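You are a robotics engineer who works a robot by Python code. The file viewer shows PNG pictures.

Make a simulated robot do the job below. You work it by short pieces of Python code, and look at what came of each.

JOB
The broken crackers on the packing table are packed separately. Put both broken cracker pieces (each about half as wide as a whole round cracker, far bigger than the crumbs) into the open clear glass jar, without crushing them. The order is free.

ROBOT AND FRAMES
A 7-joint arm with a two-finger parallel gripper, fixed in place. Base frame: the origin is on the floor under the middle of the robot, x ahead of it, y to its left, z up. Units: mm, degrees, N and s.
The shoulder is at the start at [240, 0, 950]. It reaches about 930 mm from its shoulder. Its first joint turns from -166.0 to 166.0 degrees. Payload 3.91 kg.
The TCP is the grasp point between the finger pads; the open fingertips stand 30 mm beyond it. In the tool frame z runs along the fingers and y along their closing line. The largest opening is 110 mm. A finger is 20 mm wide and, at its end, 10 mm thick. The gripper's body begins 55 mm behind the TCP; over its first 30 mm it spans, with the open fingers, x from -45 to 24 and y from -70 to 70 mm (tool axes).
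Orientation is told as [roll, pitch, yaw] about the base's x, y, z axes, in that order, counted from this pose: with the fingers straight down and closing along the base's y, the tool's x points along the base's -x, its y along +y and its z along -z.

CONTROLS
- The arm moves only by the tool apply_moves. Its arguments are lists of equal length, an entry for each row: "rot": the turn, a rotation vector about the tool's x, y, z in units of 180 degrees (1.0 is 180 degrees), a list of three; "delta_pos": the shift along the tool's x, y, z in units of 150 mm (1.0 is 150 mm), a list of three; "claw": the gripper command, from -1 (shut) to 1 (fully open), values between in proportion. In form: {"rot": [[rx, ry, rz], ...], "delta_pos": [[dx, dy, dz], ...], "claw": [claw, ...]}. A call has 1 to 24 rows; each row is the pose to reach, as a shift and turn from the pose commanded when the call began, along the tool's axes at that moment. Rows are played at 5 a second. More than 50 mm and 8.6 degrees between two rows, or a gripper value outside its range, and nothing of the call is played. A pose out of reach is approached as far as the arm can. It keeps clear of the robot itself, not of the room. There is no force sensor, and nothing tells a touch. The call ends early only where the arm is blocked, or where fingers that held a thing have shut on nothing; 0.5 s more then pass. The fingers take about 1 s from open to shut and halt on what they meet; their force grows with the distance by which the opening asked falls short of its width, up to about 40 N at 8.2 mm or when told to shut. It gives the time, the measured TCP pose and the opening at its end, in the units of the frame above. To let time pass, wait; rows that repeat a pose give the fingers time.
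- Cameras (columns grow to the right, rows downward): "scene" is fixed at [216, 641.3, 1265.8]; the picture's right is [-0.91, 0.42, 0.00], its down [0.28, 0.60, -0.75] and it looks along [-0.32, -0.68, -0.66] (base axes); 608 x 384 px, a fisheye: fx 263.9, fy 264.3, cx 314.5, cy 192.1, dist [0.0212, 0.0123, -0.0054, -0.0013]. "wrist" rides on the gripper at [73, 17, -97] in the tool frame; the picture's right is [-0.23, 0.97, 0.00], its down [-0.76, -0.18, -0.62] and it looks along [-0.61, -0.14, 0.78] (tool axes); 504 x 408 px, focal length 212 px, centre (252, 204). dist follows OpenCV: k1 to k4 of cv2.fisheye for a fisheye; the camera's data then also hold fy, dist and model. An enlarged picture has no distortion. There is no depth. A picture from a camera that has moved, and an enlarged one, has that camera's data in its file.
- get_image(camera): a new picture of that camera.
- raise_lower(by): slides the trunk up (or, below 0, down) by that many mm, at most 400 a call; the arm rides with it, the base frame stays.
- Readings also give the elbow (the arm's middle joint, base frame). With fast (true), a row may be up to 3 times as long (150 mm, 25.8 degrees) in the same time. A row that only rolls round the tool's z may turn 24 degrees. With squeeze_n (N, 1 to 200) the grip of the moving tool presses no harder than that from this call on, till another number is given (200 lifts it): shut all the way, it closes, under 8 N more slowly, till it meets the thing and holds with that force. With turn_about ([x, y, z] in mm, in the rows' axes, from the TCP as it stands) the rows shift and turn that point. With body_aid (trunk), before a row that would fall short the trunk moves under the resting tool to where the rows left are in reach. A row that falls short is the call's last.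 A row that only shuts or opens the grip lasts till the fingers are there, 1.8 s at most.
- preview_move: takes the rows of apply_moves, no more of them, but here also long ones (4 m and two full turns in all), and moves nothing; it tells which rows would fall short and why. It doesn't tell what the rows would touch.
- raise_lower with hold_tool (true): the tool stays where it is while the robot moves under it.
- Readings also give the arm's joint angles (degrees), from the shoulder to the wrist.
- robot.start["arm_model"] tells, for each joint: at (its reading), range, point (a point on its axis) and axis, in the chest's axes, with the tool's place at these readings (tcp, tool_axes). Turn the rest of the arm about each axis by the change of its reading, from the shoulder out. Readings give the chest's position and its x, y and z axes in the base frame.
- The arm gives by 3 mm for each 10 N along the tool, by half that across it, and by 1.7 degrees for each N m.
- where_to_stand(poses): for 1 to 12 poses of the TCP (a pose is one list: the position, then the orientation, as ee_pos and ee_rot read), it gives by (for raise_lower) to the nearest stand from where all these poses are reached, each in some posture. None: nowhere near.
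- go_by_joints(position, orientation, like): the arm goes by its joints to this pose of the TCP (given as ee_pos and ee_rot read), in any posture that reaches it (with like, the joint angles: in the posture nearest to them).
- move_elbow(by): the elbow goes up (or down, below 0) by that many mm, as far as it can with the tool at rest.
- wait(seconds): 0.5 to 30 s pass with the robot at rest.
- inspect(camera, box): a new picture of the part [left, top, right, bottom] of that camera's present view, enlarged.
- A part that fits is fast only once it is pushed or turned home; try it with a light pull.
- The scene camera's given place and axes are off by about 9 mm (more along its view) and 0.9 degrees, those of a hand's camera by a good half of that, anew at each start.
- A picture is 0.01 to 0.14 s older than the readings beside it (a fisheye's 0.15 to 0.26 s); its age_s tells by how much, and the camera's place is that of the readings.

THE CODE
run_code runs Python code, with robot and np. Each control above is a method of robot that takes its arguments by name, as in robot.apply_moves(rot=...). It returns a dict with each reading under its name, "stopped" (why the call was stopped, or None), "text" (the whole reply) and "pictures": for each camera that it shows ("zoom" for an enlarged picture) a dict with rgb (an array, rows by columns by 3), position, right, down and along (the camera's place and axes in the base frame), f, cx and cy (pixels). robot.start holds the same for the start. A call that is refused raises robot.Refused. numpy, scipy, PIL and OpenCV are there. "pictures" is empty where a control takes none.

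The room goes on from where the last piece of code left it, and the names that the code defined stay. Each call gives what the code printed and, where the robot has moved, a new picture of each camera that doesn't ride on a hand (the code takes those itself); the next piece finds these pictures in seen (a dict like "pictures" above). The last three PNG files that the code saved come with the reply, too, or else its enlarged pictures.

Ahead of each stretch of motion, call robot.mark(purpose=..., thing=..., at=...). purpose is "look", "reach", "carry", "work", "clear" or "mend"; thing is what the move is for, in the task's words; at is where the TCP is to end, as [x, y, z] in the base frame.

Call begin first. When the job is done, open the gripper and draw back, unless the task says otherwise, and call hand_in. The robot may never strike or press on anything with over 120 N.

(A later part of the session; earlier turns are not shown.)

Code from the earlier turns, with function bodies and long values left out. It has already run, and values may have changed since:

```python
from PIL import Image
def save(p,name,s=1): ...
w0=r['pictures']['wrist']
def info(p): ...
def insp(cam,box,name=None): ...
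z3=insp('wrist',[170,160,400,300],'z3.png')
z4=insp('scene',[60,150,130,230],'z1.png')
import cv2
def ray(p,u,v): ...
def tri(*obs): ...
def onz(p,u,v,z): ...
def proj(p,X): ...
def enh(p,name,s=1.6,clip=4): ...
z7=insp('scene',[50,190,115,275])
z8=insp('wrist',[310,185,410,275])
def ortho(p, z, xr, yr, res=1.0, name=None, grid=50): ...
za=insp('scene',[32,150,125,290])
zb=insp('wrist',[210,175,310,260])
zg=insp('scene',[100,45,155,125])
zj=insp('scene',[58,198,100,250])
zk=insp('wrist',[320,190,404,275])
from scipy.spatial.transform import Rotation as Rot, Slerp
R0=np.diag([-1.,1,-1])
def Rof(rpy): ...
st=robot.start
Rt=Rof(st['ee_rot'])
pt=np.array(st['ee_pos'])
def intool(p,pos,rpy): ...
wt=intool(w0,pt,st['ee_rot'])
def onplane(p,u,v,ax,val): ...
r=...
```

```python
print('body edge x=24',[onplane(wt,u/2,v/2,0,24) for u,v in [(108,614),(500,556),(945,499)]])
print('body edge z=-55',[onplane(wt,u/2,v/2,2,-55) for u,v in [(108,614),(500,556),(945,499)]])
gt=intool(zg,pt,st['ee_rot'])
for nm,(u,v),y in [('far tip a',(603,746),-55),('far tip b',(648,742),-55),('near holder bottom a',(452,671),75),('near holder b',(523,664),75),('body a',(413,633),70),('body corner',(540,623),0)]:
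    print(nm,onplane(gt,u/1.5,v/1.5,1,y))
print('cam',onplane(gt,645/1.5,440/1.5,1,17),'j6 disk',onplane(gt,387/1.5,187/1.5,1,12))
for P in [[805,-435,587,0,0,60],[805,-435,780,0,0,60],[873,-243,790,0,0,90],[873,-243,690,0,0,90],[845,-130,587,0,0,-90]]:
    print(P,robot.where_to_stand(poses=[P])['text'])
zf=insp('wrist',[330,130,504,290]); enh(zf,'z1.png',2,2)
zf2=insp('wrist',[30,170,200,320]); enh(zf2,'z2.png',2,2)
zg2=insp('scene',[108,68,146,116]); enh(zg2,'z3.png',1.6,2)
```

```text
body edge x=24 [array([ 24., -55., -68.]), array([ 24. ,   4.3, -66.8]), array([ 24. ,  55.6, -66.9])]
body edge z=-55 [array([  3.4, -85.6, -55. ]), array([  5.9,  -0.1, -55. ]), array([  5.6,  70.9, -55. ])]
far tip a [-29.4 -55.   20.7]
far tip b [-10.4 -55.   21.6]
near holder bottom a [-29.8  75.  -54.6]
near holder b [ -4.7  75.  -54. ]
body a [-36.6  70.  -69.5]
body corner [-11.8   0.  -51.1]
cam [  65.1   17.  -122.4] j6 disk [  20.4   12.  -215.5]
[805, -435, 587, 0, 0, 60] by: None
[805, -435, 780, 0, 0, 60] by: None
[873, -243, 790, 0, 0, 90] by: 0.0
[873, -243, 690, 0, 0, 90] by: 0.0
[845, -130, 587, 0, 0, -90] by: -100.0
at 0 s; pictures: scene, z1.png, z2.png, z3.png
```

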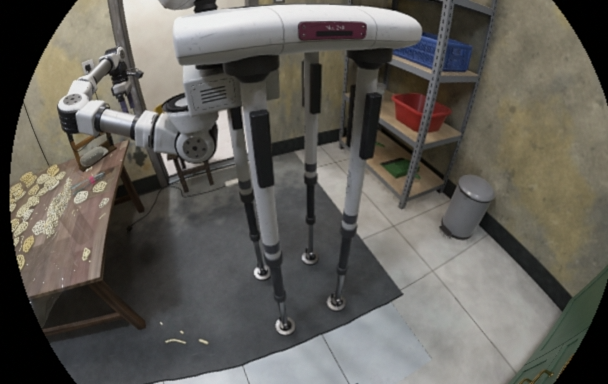

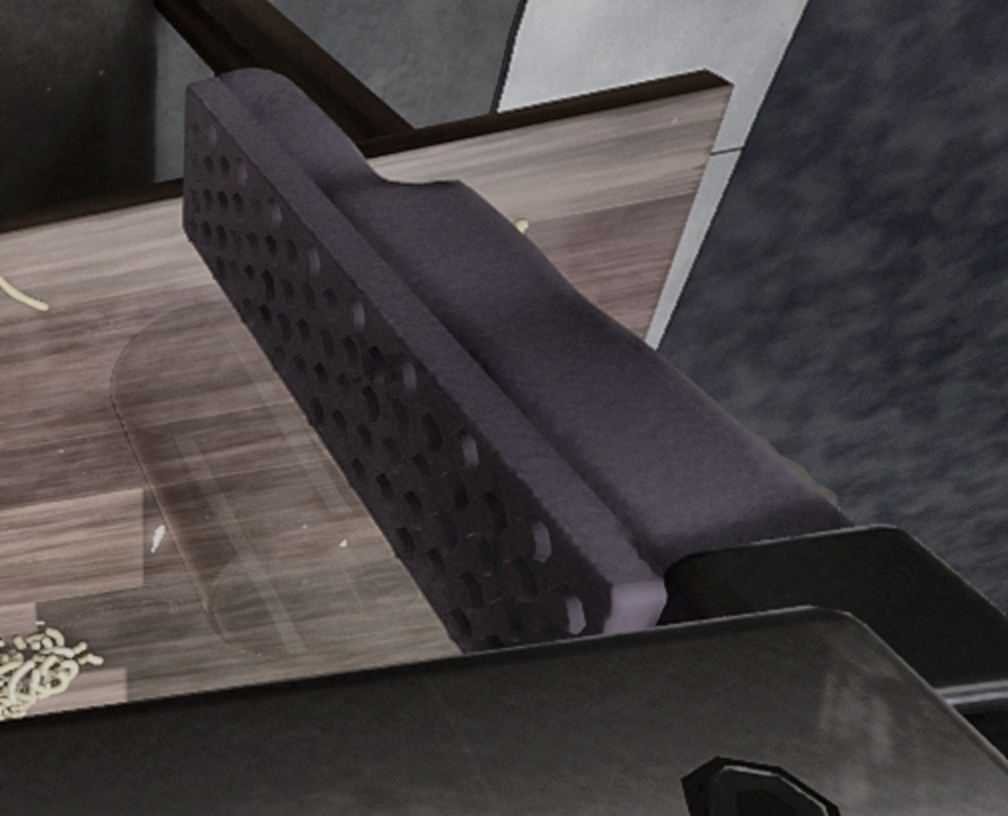

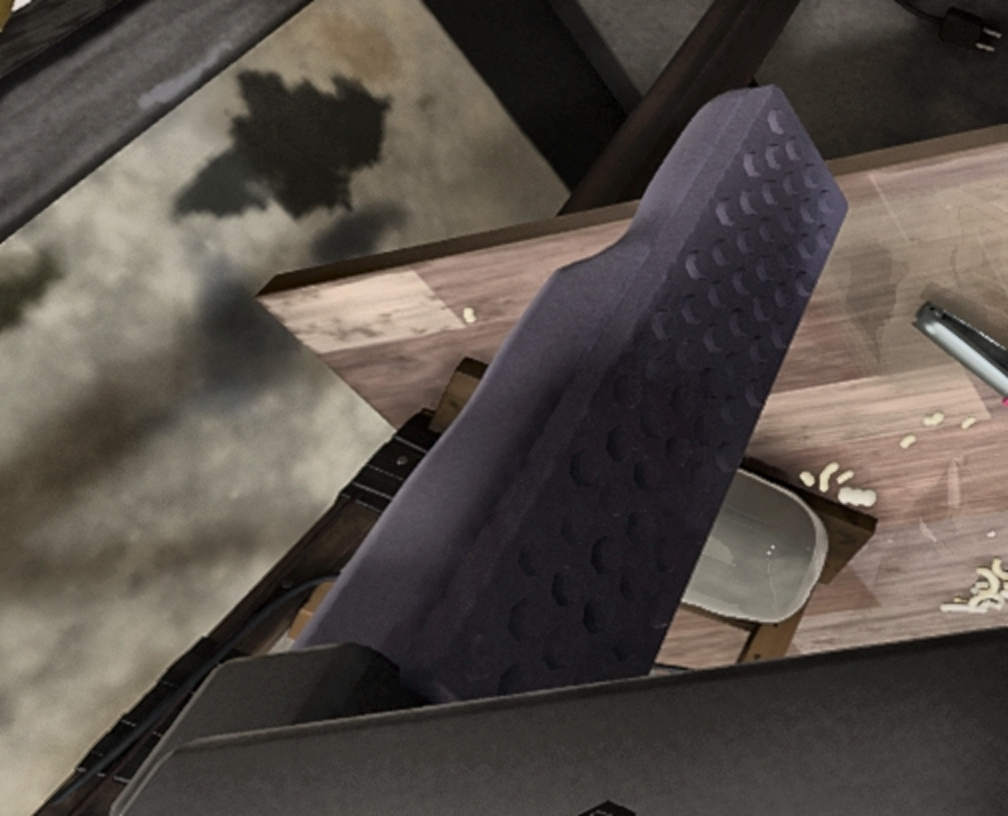

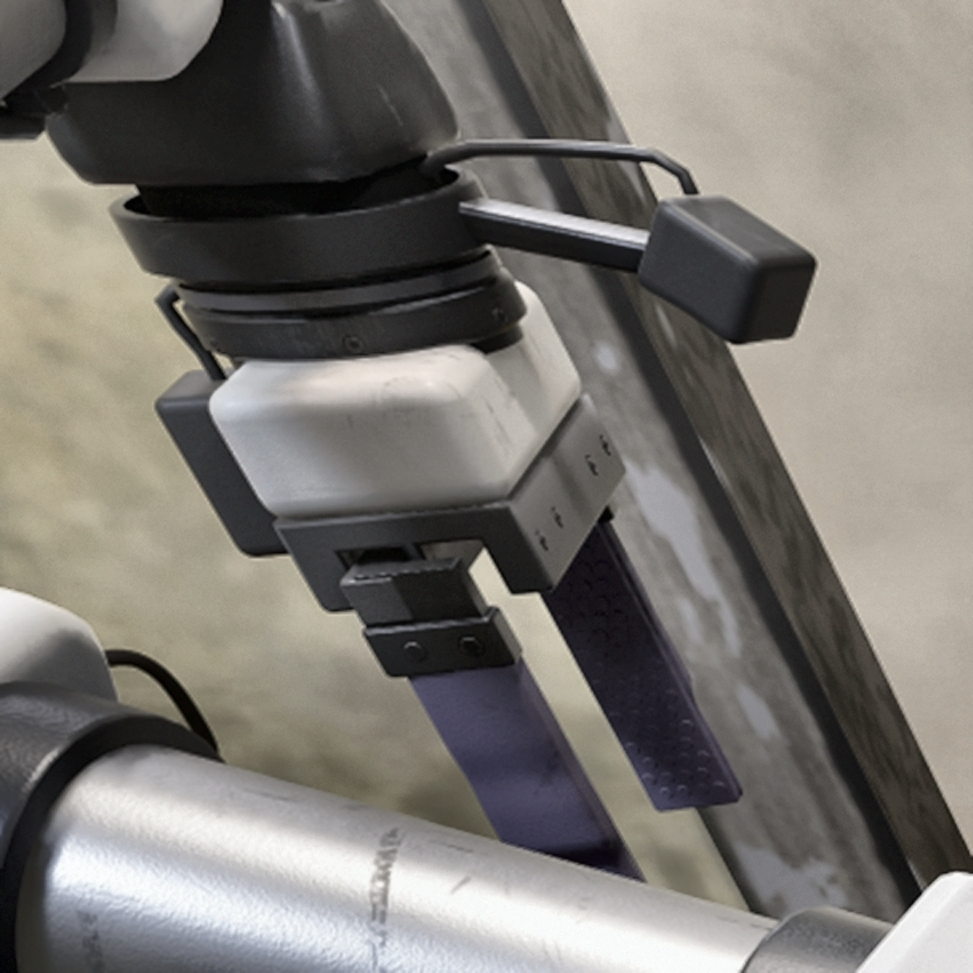

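```python
from scipy.optimize import least_squares
def tofull(z,u,v,s=1):
    return np.array([ (u/s-z['cx'])/z['f'], (v/s-z['cy'])/z['f'] ])
# normalised coords of finger features (from enlarged pictures, 2x display)
F={'Rtip_near':tofull(zf,188,83,2),'Rtip_far':tofull(zf,184,236,2),'Rroot_near':tofull(zf,612,588,2),'Rroot_far':tofull(zf,466,650,2),
   'Ltip_near':tofull(zf2,775,85,2),'Ltip_far':tofull(zf2,848,210,2),'Lroot_far':tofull(zf2,650,676,2),
   'bodyR':tofull(zf,805,606,2),'bodyM':tofull(zf,5,717,2),'bodyL':tofull(zf2,200,742,2),'bodyL2':tofull(zf2,1000,629,2)}
Rc0=np.array([wt['right'],wt['down'],wt['along']]).T
U,_,Vt=np.linalg.svd(Rc0); Rc0=U@Vt
def hit(c,Rc,n,ax,val):
    d=Rc@np.array([n[0],n[1],1]); return c+d*(val-c[ax])/d[ax]
def fres(c,Rc,verbose=False):
    H={k:hit(c,Rc,F[k],1,54.9 if k[0]=='R' else -54.9) for k in F if k[0] in 'RL'}
    B={k:hit(c,Rc,F[k],0,24) for k in F if k[0]=='b'}
    if verbose:
        for k,v in {**H,**B}.items(): print(k,v.round(1))
    r=[H[k][2]-30 for k in('Rtip_near','Rtip_far','Ltip_near','Ltip_far')]
    r+=[H['Rtip_near'][0]+H['Rtip_far'][0],H['Ltip_near'][0]+H['Ltip_far'][0],H['Rroot_near'][0]+H['Rroot_far'][0],H['Rroot_far'][0]-H['Lroot_far'][0]]
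    zb=np.mean([b[2] for b in B.values()]); r+=[2*(b[2]-zb) for b in B.values()]
    return np.array(r)
def f(x): return np.r_[fres(x[:3],Rot.from_rotvec(np.radians(x[3:])).as_matrix()@Rc0)/0.4,x[3:]/0.6]
s=least_squares(f,[72,16,-90,0,0,0]); print(s.x.round(2),s.fun.round(1))
cC=s.x[:3]; RC=Rot.from_rotvec(np.radians(s.x[3:])).as_matrix()@Rc0
fres(cC,RC,True)
for x in (770,780,790,800):
    print(x,robot.where_to_stand(poses=[[x,-435,587,0,0,60]])['text'])
```

```text
[ 69.05  15.17 -83.77  -0.62   0.22   0.33] [ 0.2 -0.1 -0.  -0.1 -0.  -0.   0.1  0.2 -0.4  0.5  0.1 -0.3 -1.   0.4
  0.6]
Rtip_near [10.  54.9 30.1]
Rtip_far [-10.   54.9  30. ]
Rroot_near [  9.3  54.9 -41.8]
Rroot_far [ -9.3  54.9 -32.3]
Ltip_near [  9.7 -54.9  30. ]
Ltip_far [ -9.7 -54.9  29.9]
Lroot_far [ -9.3 -54.9 -32.3]
bodyR [ 24.   51.2 -54.4]
bodyM [ 24.   18.1 -54.2]
bodyL [ 24.  -50.7 -54.3]
bodyL2 [ 24.   -7.1 -54.4]
770 by: -200.0
780 by: None
790 by: None
800 by: None
at 0 s; pictures: scene
```

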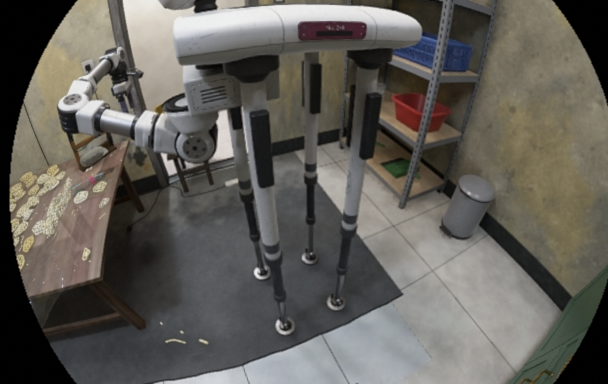

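```python
def wcam(p,pos,rpy,c=None,Rc=None):
    c=cC if c is None else c; Rc=RC if Rc is None else Rc
    R=Rof(rpy); q=dict(p); q['position']=np.array(pos)+R@c
    M=R@Rc; q['right'],q['down'],q['along']=M[:,0],M[:,1],M[:,2]; q['tp']=np.array(pos); q['tr']=np.array(rpy)
    return q
P0,Q0=st['ee_pos'],st['ee_rot']
fa=insp('wrist',[330,10,504,150]); save(fa,'z1.png',2)
fb=insp('scene',[120,290,230,380]); save(fb,'z2.png',1.6)
fc=insp('scene',[85,175,140,240]); save(fc,'z3.png',1.6)
```

```text
at 0 s; pictures: z1.png, z2.png, z3.png
```

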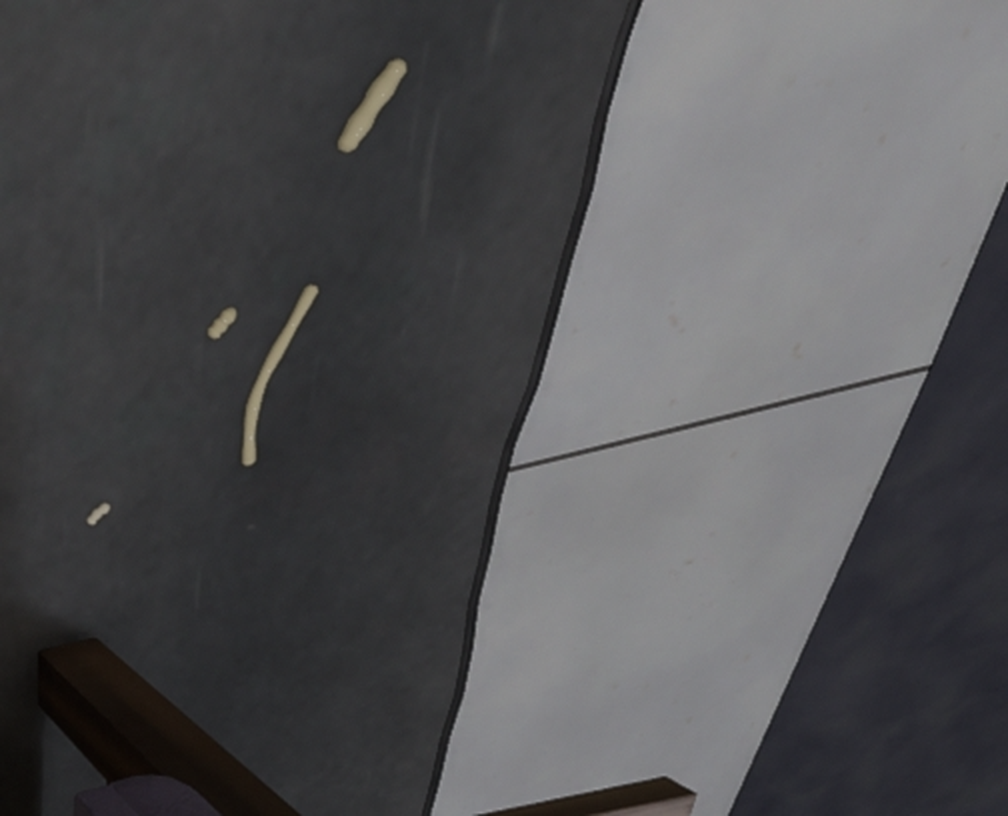

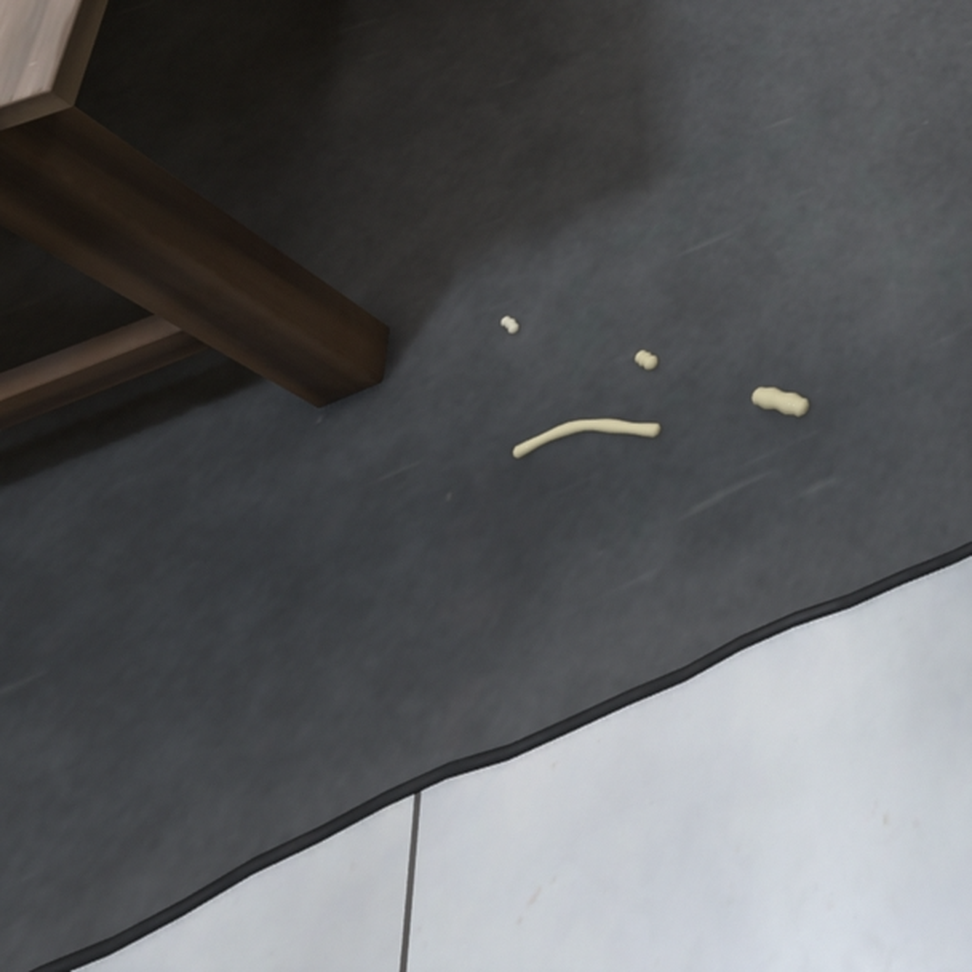

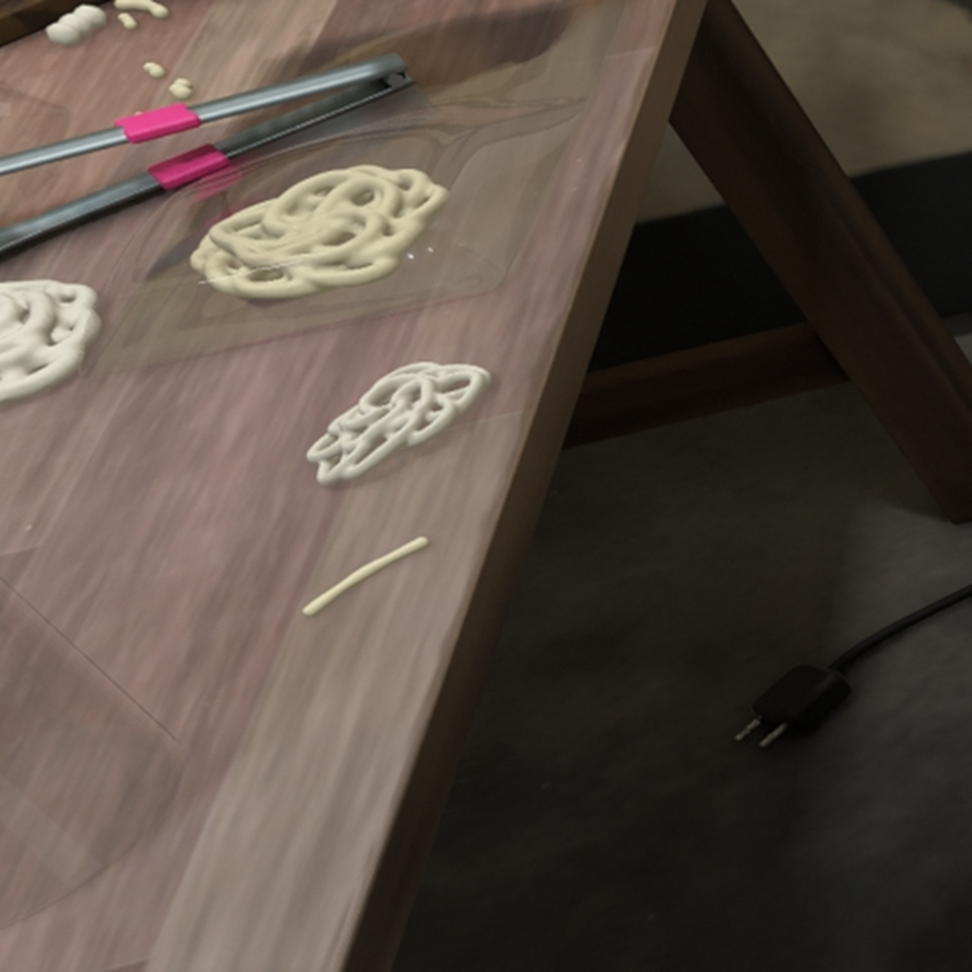

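```python
# (wrist pic,u,v,scale),(scene pic,u,v,scale), z kind
M=[((fa,98,514,2),(fb,510,324,1.6),('f',8)),((fa,222,323,2),(fb,646,360,1.6),('f',9)),((fa,372,105,2),(fb,781,401,1.6),('f',10)),
   ((fa,248,460,2),(fb,517,453,1.6),('f',8)),((fa,312,290,2),(fb,656,430,1.6),('f',8)),((fa,510,468,2),(fb,417,793,1.6),('f',0)),
   ((zf,733,87,2),(fb,53,90,1.6),('t',0)),((z3,297,103,1),(fc,424,541,1.6),('t',2)),((z8,96,47,2),(fc,308,611,1.6),('t',2)),
   ((zf2,256,296,2),(z4,583,61,1),('t',0)),((zf2,469,315,2),(z4,533,101,1),('t',3)),((zf2,934,420,2),(fc,154,69,1.6),('t',3)),
   ((z8,272,369,2),(zj,684,311,1.6),('t',0))]
M=[m for i,m in enumerate(M) if i not in(11,12)]
def scam(p,x):
    q=dict(p); R=Rot.from_rotvec(np.radians(x[3:6])).as_matrix(); q['position']=np.array(p['position'])+x[:3]
    for k in('right','down','along'): q[k]=R@np.array(p[k])
    return q
def perp(p,u,v,X):
    o,d=ray(p,u,v); e=X-o; return (e-d*(e@d))/np.linalg.norm(e)*1000
def tri2(*obs):
    A=np.zeros((3,3)); b=np.zeros(3)
    for p,u,v in obs:
        o,d=ray(p,u,v); Mm=np.eye(3)-np.outer(d,d); A+=Mm; b+=Mm@o
    return np.linalg.solve(A,b)
def g(x,verb=False):
    c=x[6:9]; Rc=Rot.from_rotvec(np.radians(x[9:12])).as_matrix()@Rc0; r=[]
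    for a,b,(k,dz) in M:
        A=(wcam(a[0],P0,Q0,c,Rc),a[1]/a[3],a[2]/a[3]); B=(scam(b[0],x),b[1]/b[3],b[2]/b[3])
        X=tri2(A,B); r+=list(perp(*A,X))+list(perp(*B,X)); r.append((X[2]-dz-(x[12] if k=='t' else 0))/2.5)
        if verb: print(X.round(1),np.linalg.norm(perp(*A,X)).round(1))
    for (u,v),xx in [((657,811),-10),((735,803),10)]:
        r+=list(perp(scam(zg2,x),u/1.6,v/1.6,pt+Rt@np.array([xx,-54.9,30])))
    return np.r_[r,fres(c,Rc)/0.3,x[:3]/12,x[3:6]/0.9,x[9:12]/0.6]
s=least_squares(g,np.r_[np.zeros(6),cC,0,0,0,555]); print(s.x.round(2),s.cost); g(s.x,True)
XS=s.x.copy(); cC=XS[6:9]; RC=Rot.from_rotvec(np.radians(XS[9:12])).as_matrix()@Rc0; ZT=XS[12]
ortho(scam(z7,XS),ZT+5,(730,1000),(-520,30),0.55,'z2.png',50)
ortho(wcam(zb,P0,Q0),ZT+5,(730,900),(-520,-330),0.25,'z3.png',10);
print(onz(wcam(z8,P0,Q0),365/2,160/2,ZT))
```

```text
[-1.9500e+00 -7.2800e+00 -5.7300e+00 -3.0000e-02  1.0900e+00 -4.4000e-01
  6.9060e+01  1.5140e+01 -8.3760e+01 -6.3000e-01  2.2000e-01  3.3000e-01
  5.5053e+02] 9.658572793470796
[739.5 -53.5   7. ] 0.3
[632.2  27.5   7.8] 0.1
[529.9 109.8  10. ] 0.0
[728.7  55.7   6.2] 0.5
[626.3  86.9   7.5] 0.3
[782.4 251.4   3.9] 0.8
[750.    1.8 549.2] 0.6
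[ 769.7 -351.4  553.5] 1.2
[ 799.4 -327.1  552. ] 0.7
[  749.8 -1087.5   547.6] 0.7
[ 784.4 -966.8  557.5] 0.3
[ 865.5 -244.8  550.5]
at 0 s; pictures: z2.png, z3.png
```

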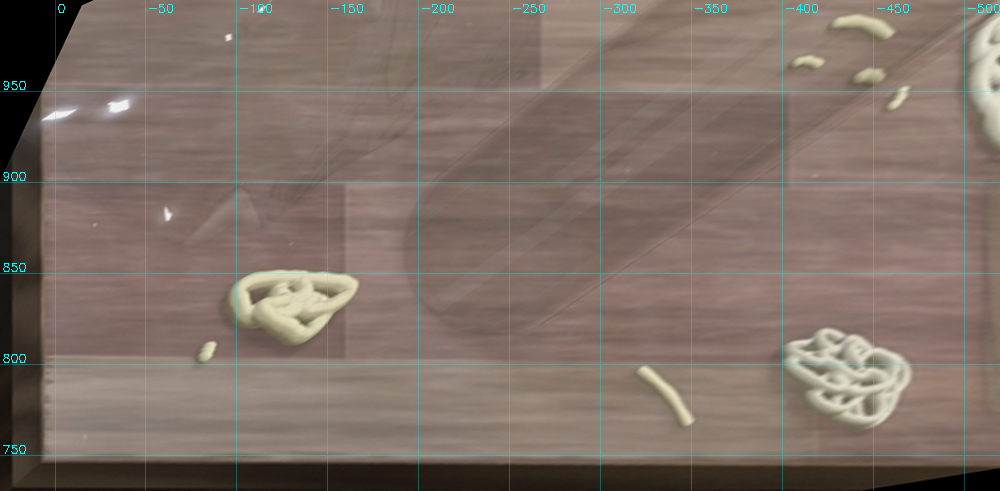

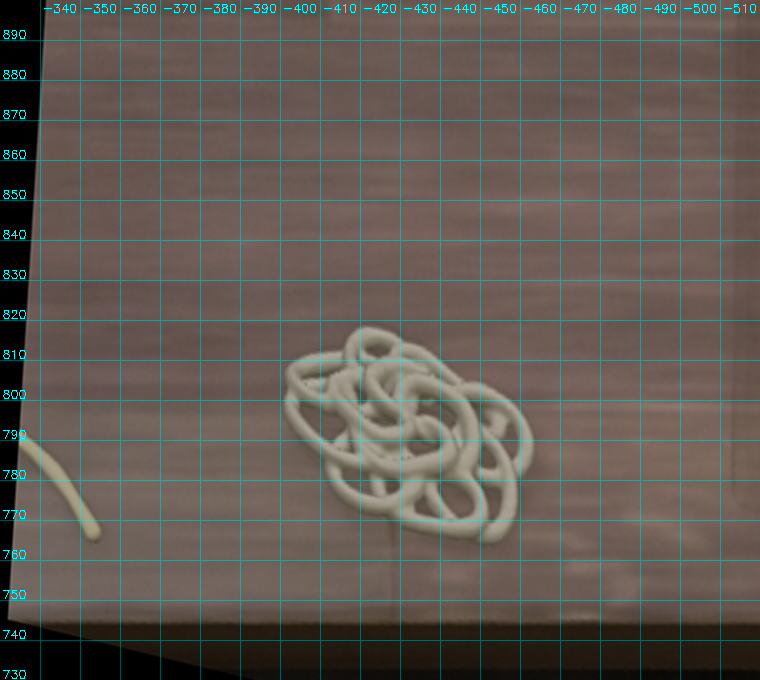

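```python
S={'pos':np.array(st['ee_pos']),'rot':np.array(st['ee_rot']),'w':110.}
def upd(r):
    S['pos']=np.array(r['ee_pos']); S['rot']=np.array(r['ee_rot']); S['last']=r
def rows(poses):
    R=Rof(S['rot']); out={'rot':[],'delta_pos':[],'claw':[]}
    for p,rpy,w in poses:
        out['delta_pos'].append((R.T@(np.array(p)-S['pos'])/150).tolist())
        out['rot'].append((Rot.from_matrix(R.T@Rof(rpy)).as_rotvec()/np.pi).tolist())
        out['claw'].append(float(np.clip(w/55-1,-1,1)))
    return out
r=robot.preview_move(**rows([([650,-436,880],[0,0,30],90),([785,-430,780],[0,0,60],70),([791,-432,692],[0,0,60],70),([797,-436,692],[0,0,60],70),([805,-440,692],[0,0,60],70)]))
print(r['text'])
```

```text
every row is in reach
at 0 s; pictures: scene
```

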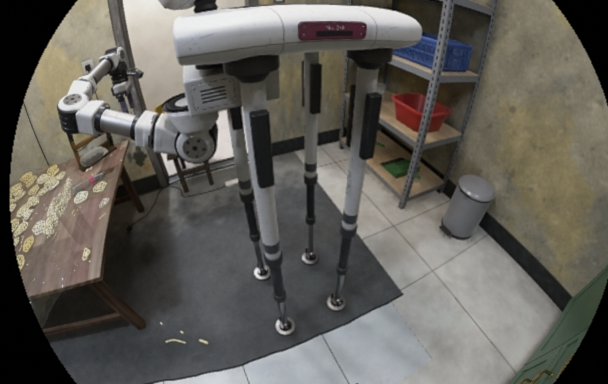

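```python
o=np.array([0,0,110])
plan=[([650,-436,770],30),([785,-430,670],60),([791,-432,582],60),([780,-405,700],85),([795,-350,780],115),([865,-243,785],165),([865,-243,690],165),([865,-243,785],165),([835,-115,770],260),([833,-128,670],270),([833,-130,582],270),([833,-130,770],270),([865,-243,785],270),([865,-243,690],270)]
r=robot.preview_move(**rows([(np.array(p)+o,[0,0,y],70) for p,y in plan])); print(r['text'])
```

```text
would fall short: row 9, 10, 11, 12, 13, 14 (row 9: joint 7 at its end (1 is at the shoulder); short by 29.0 mm and 59.0 degrees; another posture of the arm reaches the last pose; with body_aid the robot looks for a place from which the rows are in reach)
at 0 s; pictures: scene
```

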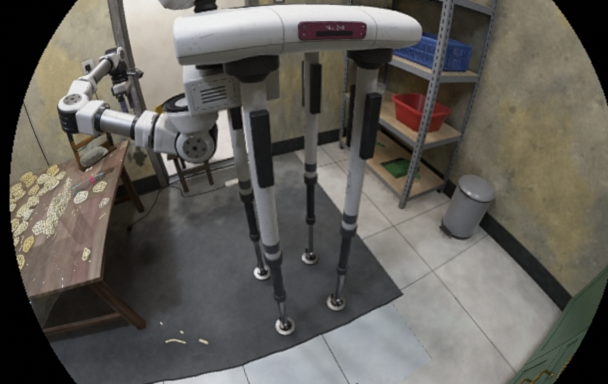

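```python
rw=rows([(np.array(p)+o,[0,0,y],70) for p,y in plan]); rw['rot']=[[0,0,-y/180] for p,y in plan]
r=robot.preview_move(**rw); print(r['text'])
```

```text
every row is in reach
at 0 s; pictures: scene
```

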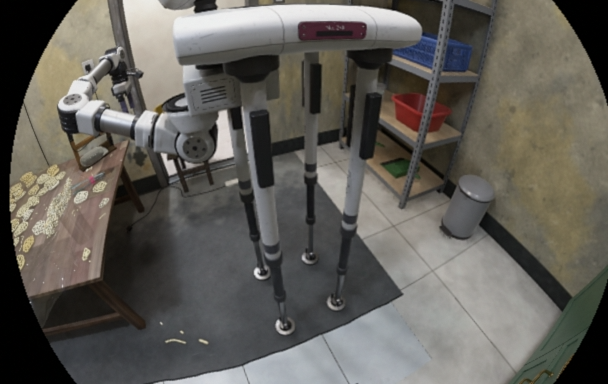

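```python
from scipy.interpolate import PchipInterpolator
def path(wps,n=None,vmax=38,wmax=7.5):
    y0=S['rot'][2]; y0+=360*round((wps[0][1]-y0)/360)
    K=np.array([[*S['pos'],y0,S['w']]]+[[*p,y,w] for p,y,w in wps],float)
    d=np.maximum(np.linalg.norm(np.diff(K[:,:3],axis=0),axis=1)/vmax,np.abs(np.diff(K[:,3]))/wmax); s=np.r_[0,np.cumsum(d)]
    I=PchipInterpolator(s,K)
    if n is None: n=int(np.ceil(s[-1]))+3
    v=np.minimum(1,np.minimum((np.arange(n)+.8)/3,(n-np.arange(n)-.3)/3.5)); t=np.cumsum(v)/v.sum()*s[-1]
    return [(q[:3],[0,0,q[3]],q[4]) for q in I(t)]
def go(wps,n=None,vmax=38,wmax=7.5,**kw):
    P=path(wps,n,vmax,wmax); r=robot.apply_moves(**rows(P),**kw); upd(r); S['w']=wps[-1][2]; print(len(P),'rows',r['stopped']); print(r['text']); return r
def wr(box=None):
    if box is None: p=robot.get_image(camera='wrist')['pictures']['wrist']
    else: p=insp('wrist',box)
    return wcam(p,S['pos'],S['rot'])
robot.mark(purpose='reach',thing='white broken cracker piece',at=[791,-432,582])
r=robot.raise_lower(by=-110); upd(r); print(r['text'])
w1=wr(); w1z=wr([200,170,400,290])
go([([740,-431,735],52,74),([787,-430,665],60,70)])
w2=wr(); save(w2,'z1.png',2); enh(w1z,'z2.png',2,2)
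```

```text
clock: 1.9
ee_pos: [500.8, -439.0, 847.2]
ee_rot: [-0.1, 0.0, -0.1]
grip_width: 109.8
joint angles: [9.8, 110.6, 78.2, 91.5, 68.7, 100.4, 74.6]
elbow: [566.6, -92.0, 974.4]
trunk travel left (down, up): [-355.0, 327.0]
chest position: [139.3, -0.4, 840.9]
chest axes: [[1.0, 0.0, 0.0], [0.0, 1.0, 0.0], [0.0, 0.0, 1.0]]
13 rows None
clock: 5.0
ee_pos: [788.2, -429.4, 663.4]
ee_rot: [0.3, -0.3, 59.9]
grip_width: 72.1
joint angles: [17.2, 95.1, 96.9, 42.2, 81.6, 89.5, 61.0]
elbow: [570.9, -140.2, 872.5]
joints allow a turn about the tool's z of: [110.0, -230.0]
trunk travel left (down, up): [-355.0, 327.0]
chest position: [139.3, -0.4, 840.8]
chest axes: [[1.0, 0.0, -0.0001], [0.0, 1.0, 0.0001], [0.0001, -0.0001, 1.0]]
at 5 s; pictures: scene, z1.png, z2.png
```

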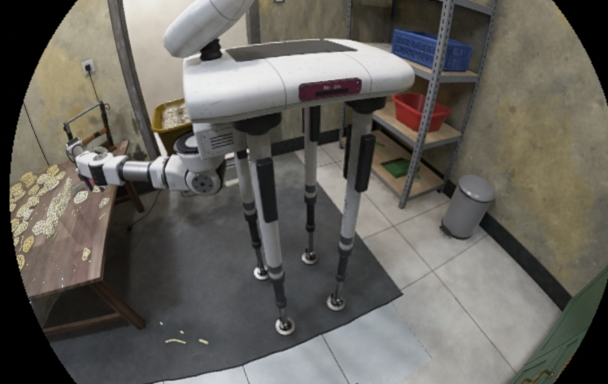

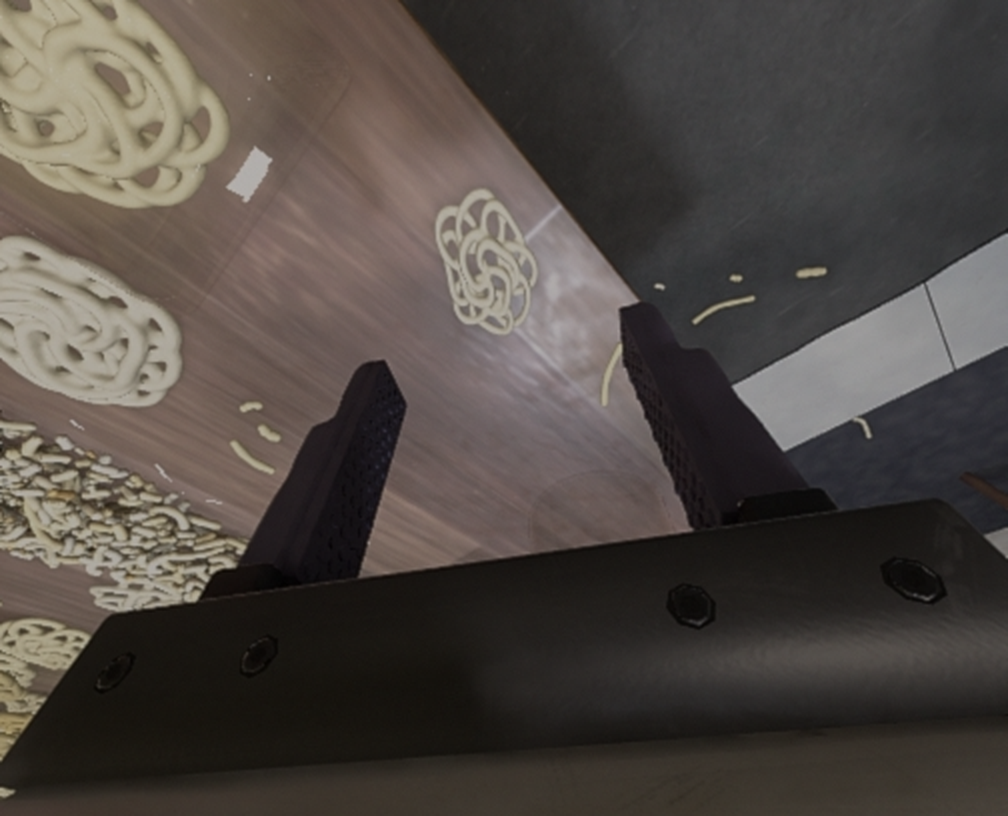

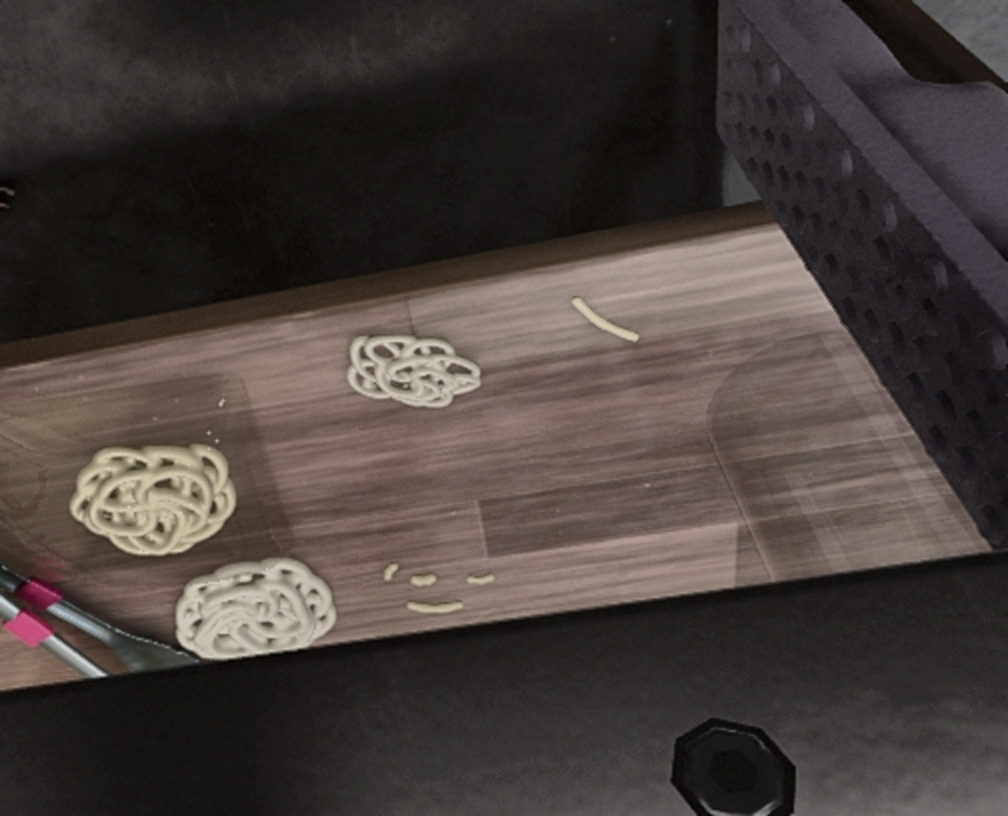

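```python
w2a=wr([200,85,300,175]); save(w2a,'z1.png',2)
w2b=wr([245,165,355,280]); enh(w2b,'z2.png',2,2)
w2c=wr([95,175,179,250]); save(w2c,'z3.png',2)
```

```text
at 5 s; pictures: z1.png, z2.png, z3.png
```

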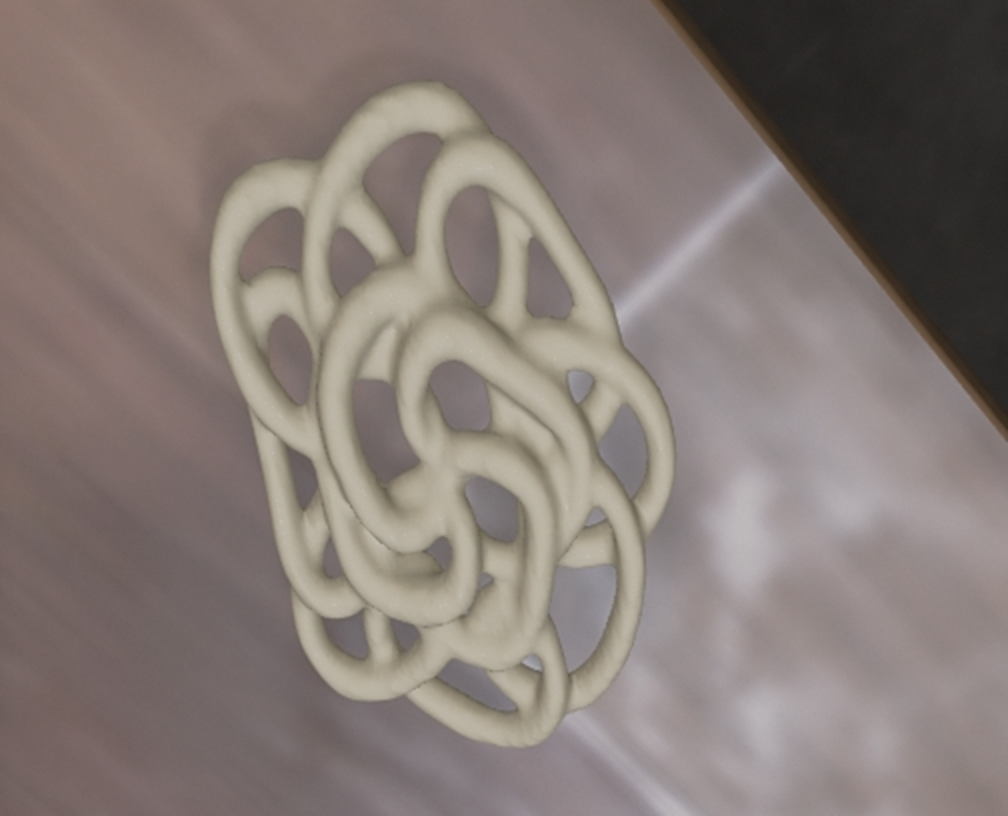

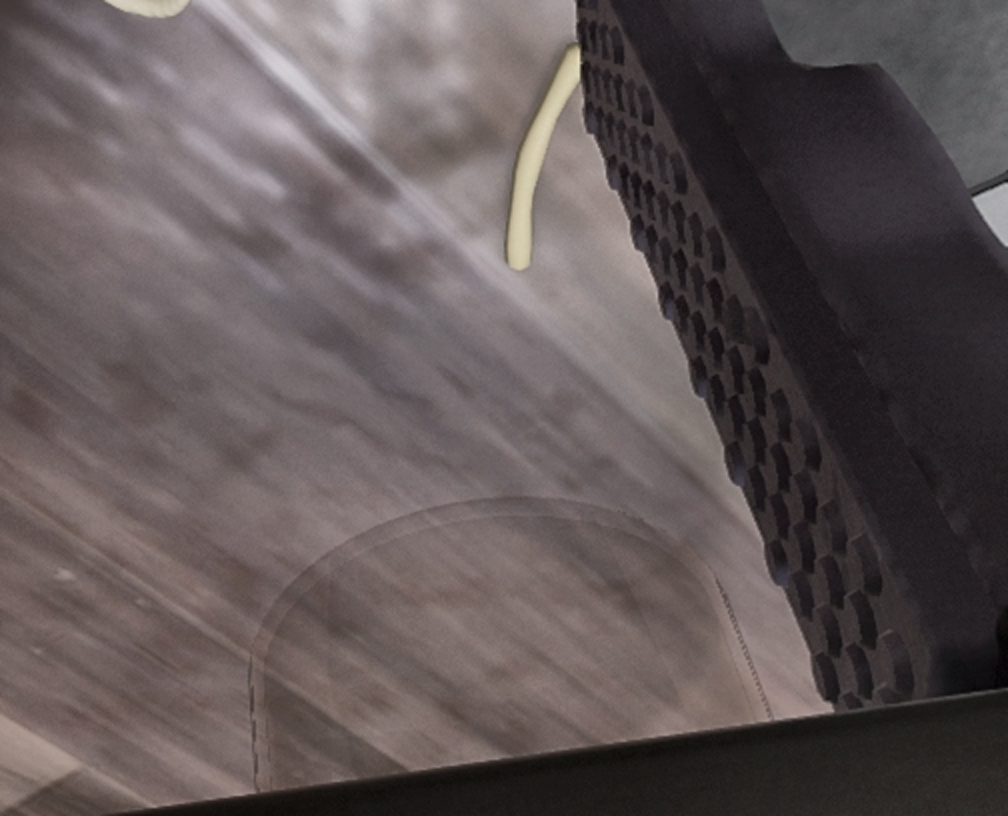

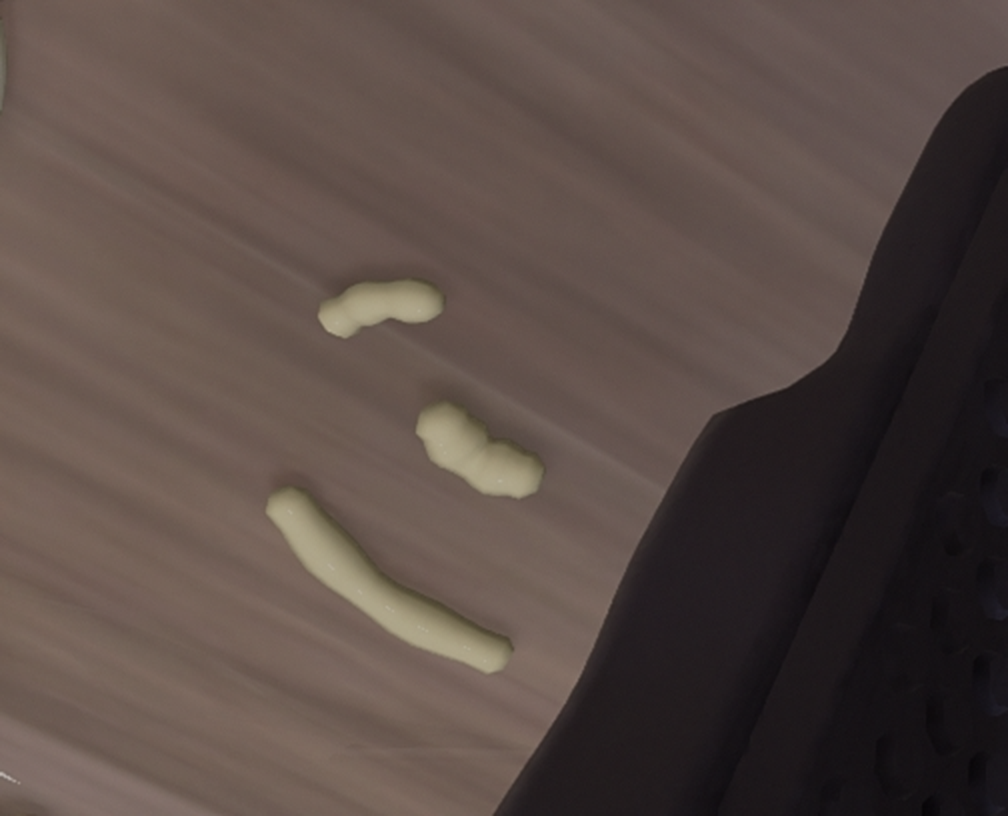

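```python
zb_=wcam(zb,P0,Q0)
A=ortho(w2a,555,(735,835),(-485,-385),0.2,None,10); B=ortho(zb_,555,(735,835),(-485,-385),0.2,None,10); C=ortho(w1z,555,(735,835),(-485,-385),0.2,None,10); D=ortho(scam(fc,XS),555,(735,835),(-485,-385),0.2,None,10)
Image.fromarray(np.vstack([np.hstack([A,B]),np.hstack([C,D])])).save('o1.png')
save(zb,'o2.png',2)
```

```text
at 5 s; pictures: o1.png, o2.png
```

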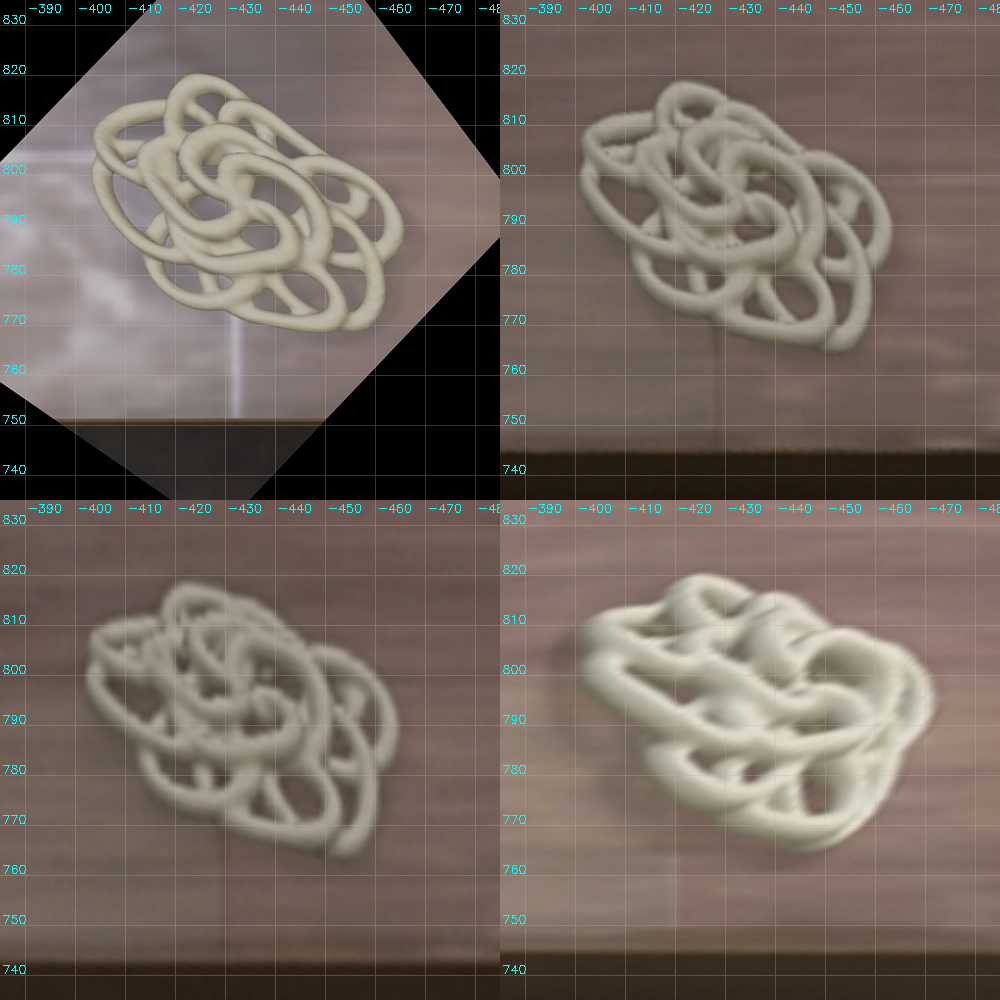

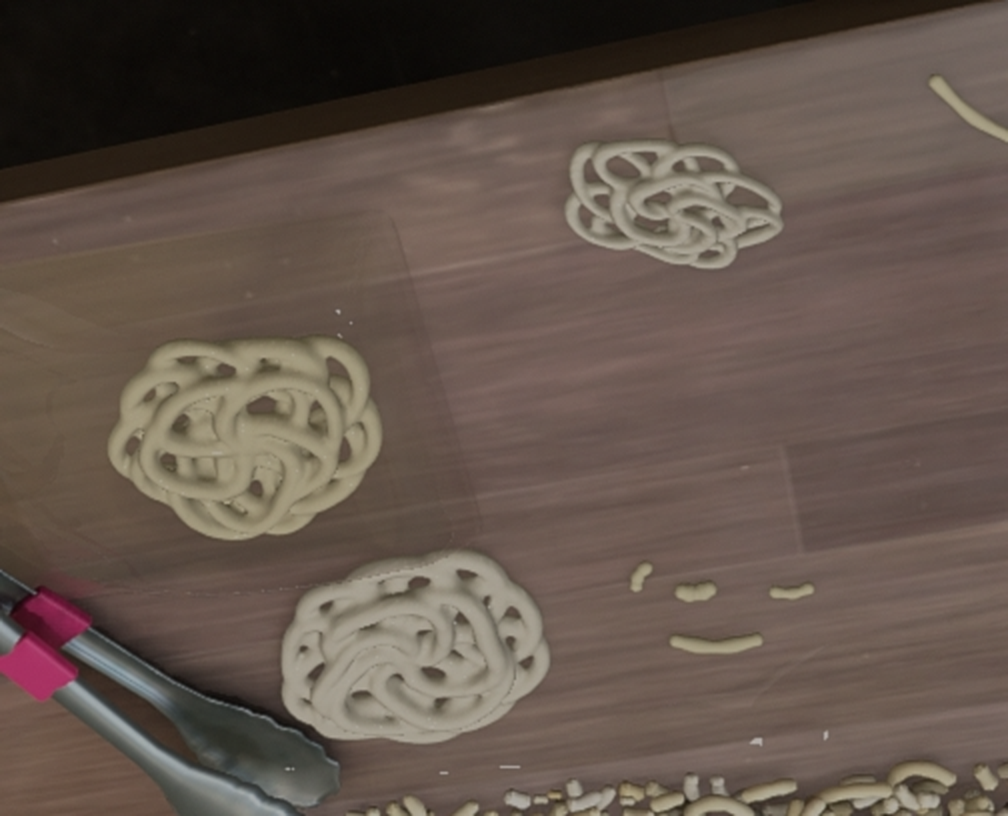

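```python
def V(p,pos=None,rpy=None):
    if pos is not None: return wcam(p,pos,rpy)
    return p
v0=lambda p: wcam(p,P0,Q0)
T=[([(v0(fa),98,514,2),(fb,510,324,1.6),(w2,659.5,287,2)],('f',8,2)),
 ([(v0(fa),222,323,2),(fb,646,360,1.6),(w2,736,278,2)],('f',9,2)),
 ([(v0(fa),372,105,2),(fb,781,401,1.6),(w2,812,272.5,2)],('f',10,2)),
 ([(v0(fa),248,460,2),(fb,517,453,1.6),(w2,695,321.5,2)],('f',8,2)),
 ([(v0(fa),312,290,2),(fb,656,430,1.6),(w2,752,299,2)],('f',8,2)),
 ([(v0(fa),510,468,2),(fb,417,793,1.6),(w2,925,283,2)],('f',0,3)),
 ([(v0(zf),733,87,2),(fb,53,90,1.6)],('t',0,1)),
 ([(v0(zb),936,81,2),(fc,424,541,1.6),(w1z,577,301,2)],('t',2,.7)),
 ([(v0(z8),96,47,2),(fc,308,611,1.6),(w2b,518,260,2),(w1z,634,337,2)],('t',2,.7)),
 ([(v0(zf2),256,296,2),(z4,583,61,1)],('t',0,2)),
 ([(v0(zb),696,592,2),(w1z,423,580,2),(w2c,479,453,2),(zj,523,283,1.6)],('t',3.5,1)),
 ([(v0(zb),676,641,2),(w1z,412,606,2),(w2c,287,507,2),(zj,456,286,1.6)],('t',3,1)),
 ([(v0(zb),757,640,2),(w1z,459,606,2),(w2c,494,653,2),(zj,402,336,1.6)],('t',3,1)),
 ([(v0(zb),661,71,2),(w2a,779,164,2),(w1z,408,299,2),(fc,523,412,1.6)],('t',0,.7))]
def bundle(T,x0=None):
    keys=sorted({tuple(o[0]['tp']) for obs,_ in T for o in obs if 'tp' in o[0]})
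    def cam(p,x):
        if 'tp' not in p: return scam(p,x)
        c=x[6:9]; Rc=Rot.from_rotvec(np.radians(x[9:12])).as_matrix()@Rc0
        k=tuple(p['tp']); e=x[13+6*keys.index(k):][:6] if k in keys else np.zeros(6)
        return wcam(p,p['tp']+e[:3],p['tr']+e[3:],c,Rc)
    def g(x,verb=False):
        c=x[6:9]; Rc=Rot.from_rotvec(np.radians(x[9:12])).as_matrix()@Rc0; r=[]
        for obs,(k,dz,sg) in T:
            O=[ray(cam(p,x),u/s,v/s) for p,u,v,s in obs]; w=np.ones(len(O))
            for it in range(2):
                A=np.zeros((3,3)); b=np.zeros(3)
                for (o,d),ww in zip(O,w): Mm=ww*(np.eye(3)-np.outer(d,d)); A+=Mm; b+=Mm@o
                X=np.linalg.solve(A,b); w=[1e6/((X-o)@(X-o)) for o,d in O]
            es=[((X-o)-d*((X-o)@d))/np.linalg.norm(X-o)*1000 for o,d in O]
            r+=list(np.concatenate(es)); r.append((X[2]-dz-(x[12] if k=='t' else 0))/sg)
            if verb: print(X.round(1),[round(float(np.linalg.norm(e)),1) for e in es])
        for (u,v),xx in [((657,811),-10),((735,803),10)]:
            r+=list(perp(scam(zg2,x),u/1.6,v/1.6,pt+Rt@np.array([xx,-54.9,30])))
        return np.r_[r,fres(c,Rc)/0.3,x[:3]/12,x[3:6]/0.9,x[9:12]/0.6,(x[13:].reshape(-1,6)/np.array([.4,.4,.4,.08,.08,.08])).ravel()]
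    s=least_squares(g,np.r_[XS[:13],np.zeros(6*len(keys))]); np.set_printoptions(suppress=True)
    print(s.x.round(2),s.cost); g(s.x,True); print('sd',np.sqrt(np.diag(np.linalg.inv(s.jac.T@s.jac)))[:13].round(2))
    return s.x,(lambda p:cam(p,s.x))
XB,fix=bundle(T)
XS=XB[:13].copy(); cC=XS[6:9]; RC=Rot.from_rotvec(np.radians(XS[9:12])).as_matrix()@Rc0; ZT=XS[12]
out=[(210,270),(225,185),(275,158),(370,95),(440,82),(500,140),(580,250),(620,340),(665,400),(676,460),(660,525),(643,600),(620,675),(560,730),(520,746),(430,710),(350,697),(300,640),(275,540),(250,410),(220,330)]
OP=np.array([onz(fix(w2a),u/2,v/2,ZT+5) for u,v in out])
for yaw in (48,52,55,58,60,63,66):
    R=Rof([0,0,yaw]); q=OP@R; lo,hi=q.min(0),q.max(0); c=R@((lo+hi)/2)
    print(yaw,(hi-lo).round(1),c.round(1),'contacts x',(q[q[:,1].argmin(),0]-(lo+hi)[0]/2).round(1),(q[q[:,1].argmax(),0]-(lo+hi)[0]/2).round(1))
```

```text
[-66.99 -64.61 -69.05  -1.77  -0.43   3.1   66.65  19.84 -83.97   0.51
   0.93   1.94 547.    -0.53  -2.2    2.56  -0.59  -0.47   2.09   0.39
   1.4    0.75   0.27  -0.44   0.09   0.8    0.56  -2.88  -0.42   0.78
  -2.36] 27141.349612103004
[754.  -85.3  -0.5] [18.4, 14.5, 18.9]
[647.1  -5.7   2.8] [20.3, 19.6, 25.3]
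[546.   74.2   7.7] [21.6, 25.3, 32.9]
[743.3  21.5  -4.2] [19.9, 17.9, 23.1]
[642.8  52.2  -0.1] [21.4, 23.1, 29.2]
[609.4 131.1 174.1] [99.2, 116.5, 125.4]
[733.2 -20.9 547.3] [7.7, 11.5]
[ 765.  -363.6  556.1] [1.3, 1.5, 1.6]
[ 805.9 -336.5  547.6] [9.7, 9.5, 7.1, 4.8]
[  777.9 -1133.1   544.6] [8.1, 16.8]
[ 967.4 -466.4  545. ] [7.8, 0.6, 3.0, 4.1]
[ 995.1 -478.9  542. ] [9.5, 1.4, 4.6, 4.1]
[1000.3 -450.3  542.9] [9.6, 0.5, 3.9, 4.1]
[ 752.1 -432.9  551.5] [12.0, 7.9, 9.4, 2.6]
sd [2.57 2.17 1.92 0.08 0.09 0.12 0.17 0.19 0.17 0.05 0.07 0.08 0.63]
48 [66.9 43.6  0. ] [ 792.8 -435.7  552. ] contacts x 13.8 -2.9
52 [66.8 42.3  0. ] [ 792.7 -435.3  552. ] contacts x 15.5 -4.3
55 [66.8 42.8  0. ] [ 793.1 -435.6  552. ] contacts x -16.2 -5.4
58 [66.6 43.6  0. ] [ 793.4 -435.8  552. ] contacts x -15.1 -0.3
60 [66.4 44.1  0. ] [ 793.6 -436.   552. ] contacts x -14.3 -1.1
63 [66.  44.7  0. ] [ 794.  -436.2  552. ] contacts x -13.1 -2.2
66 [65.4 45.2  0. ] [ 794.4 -436.3  552. ] contacts x -11.9 -3.4
at 5 s; pictures: none, as the robot has not moved
```

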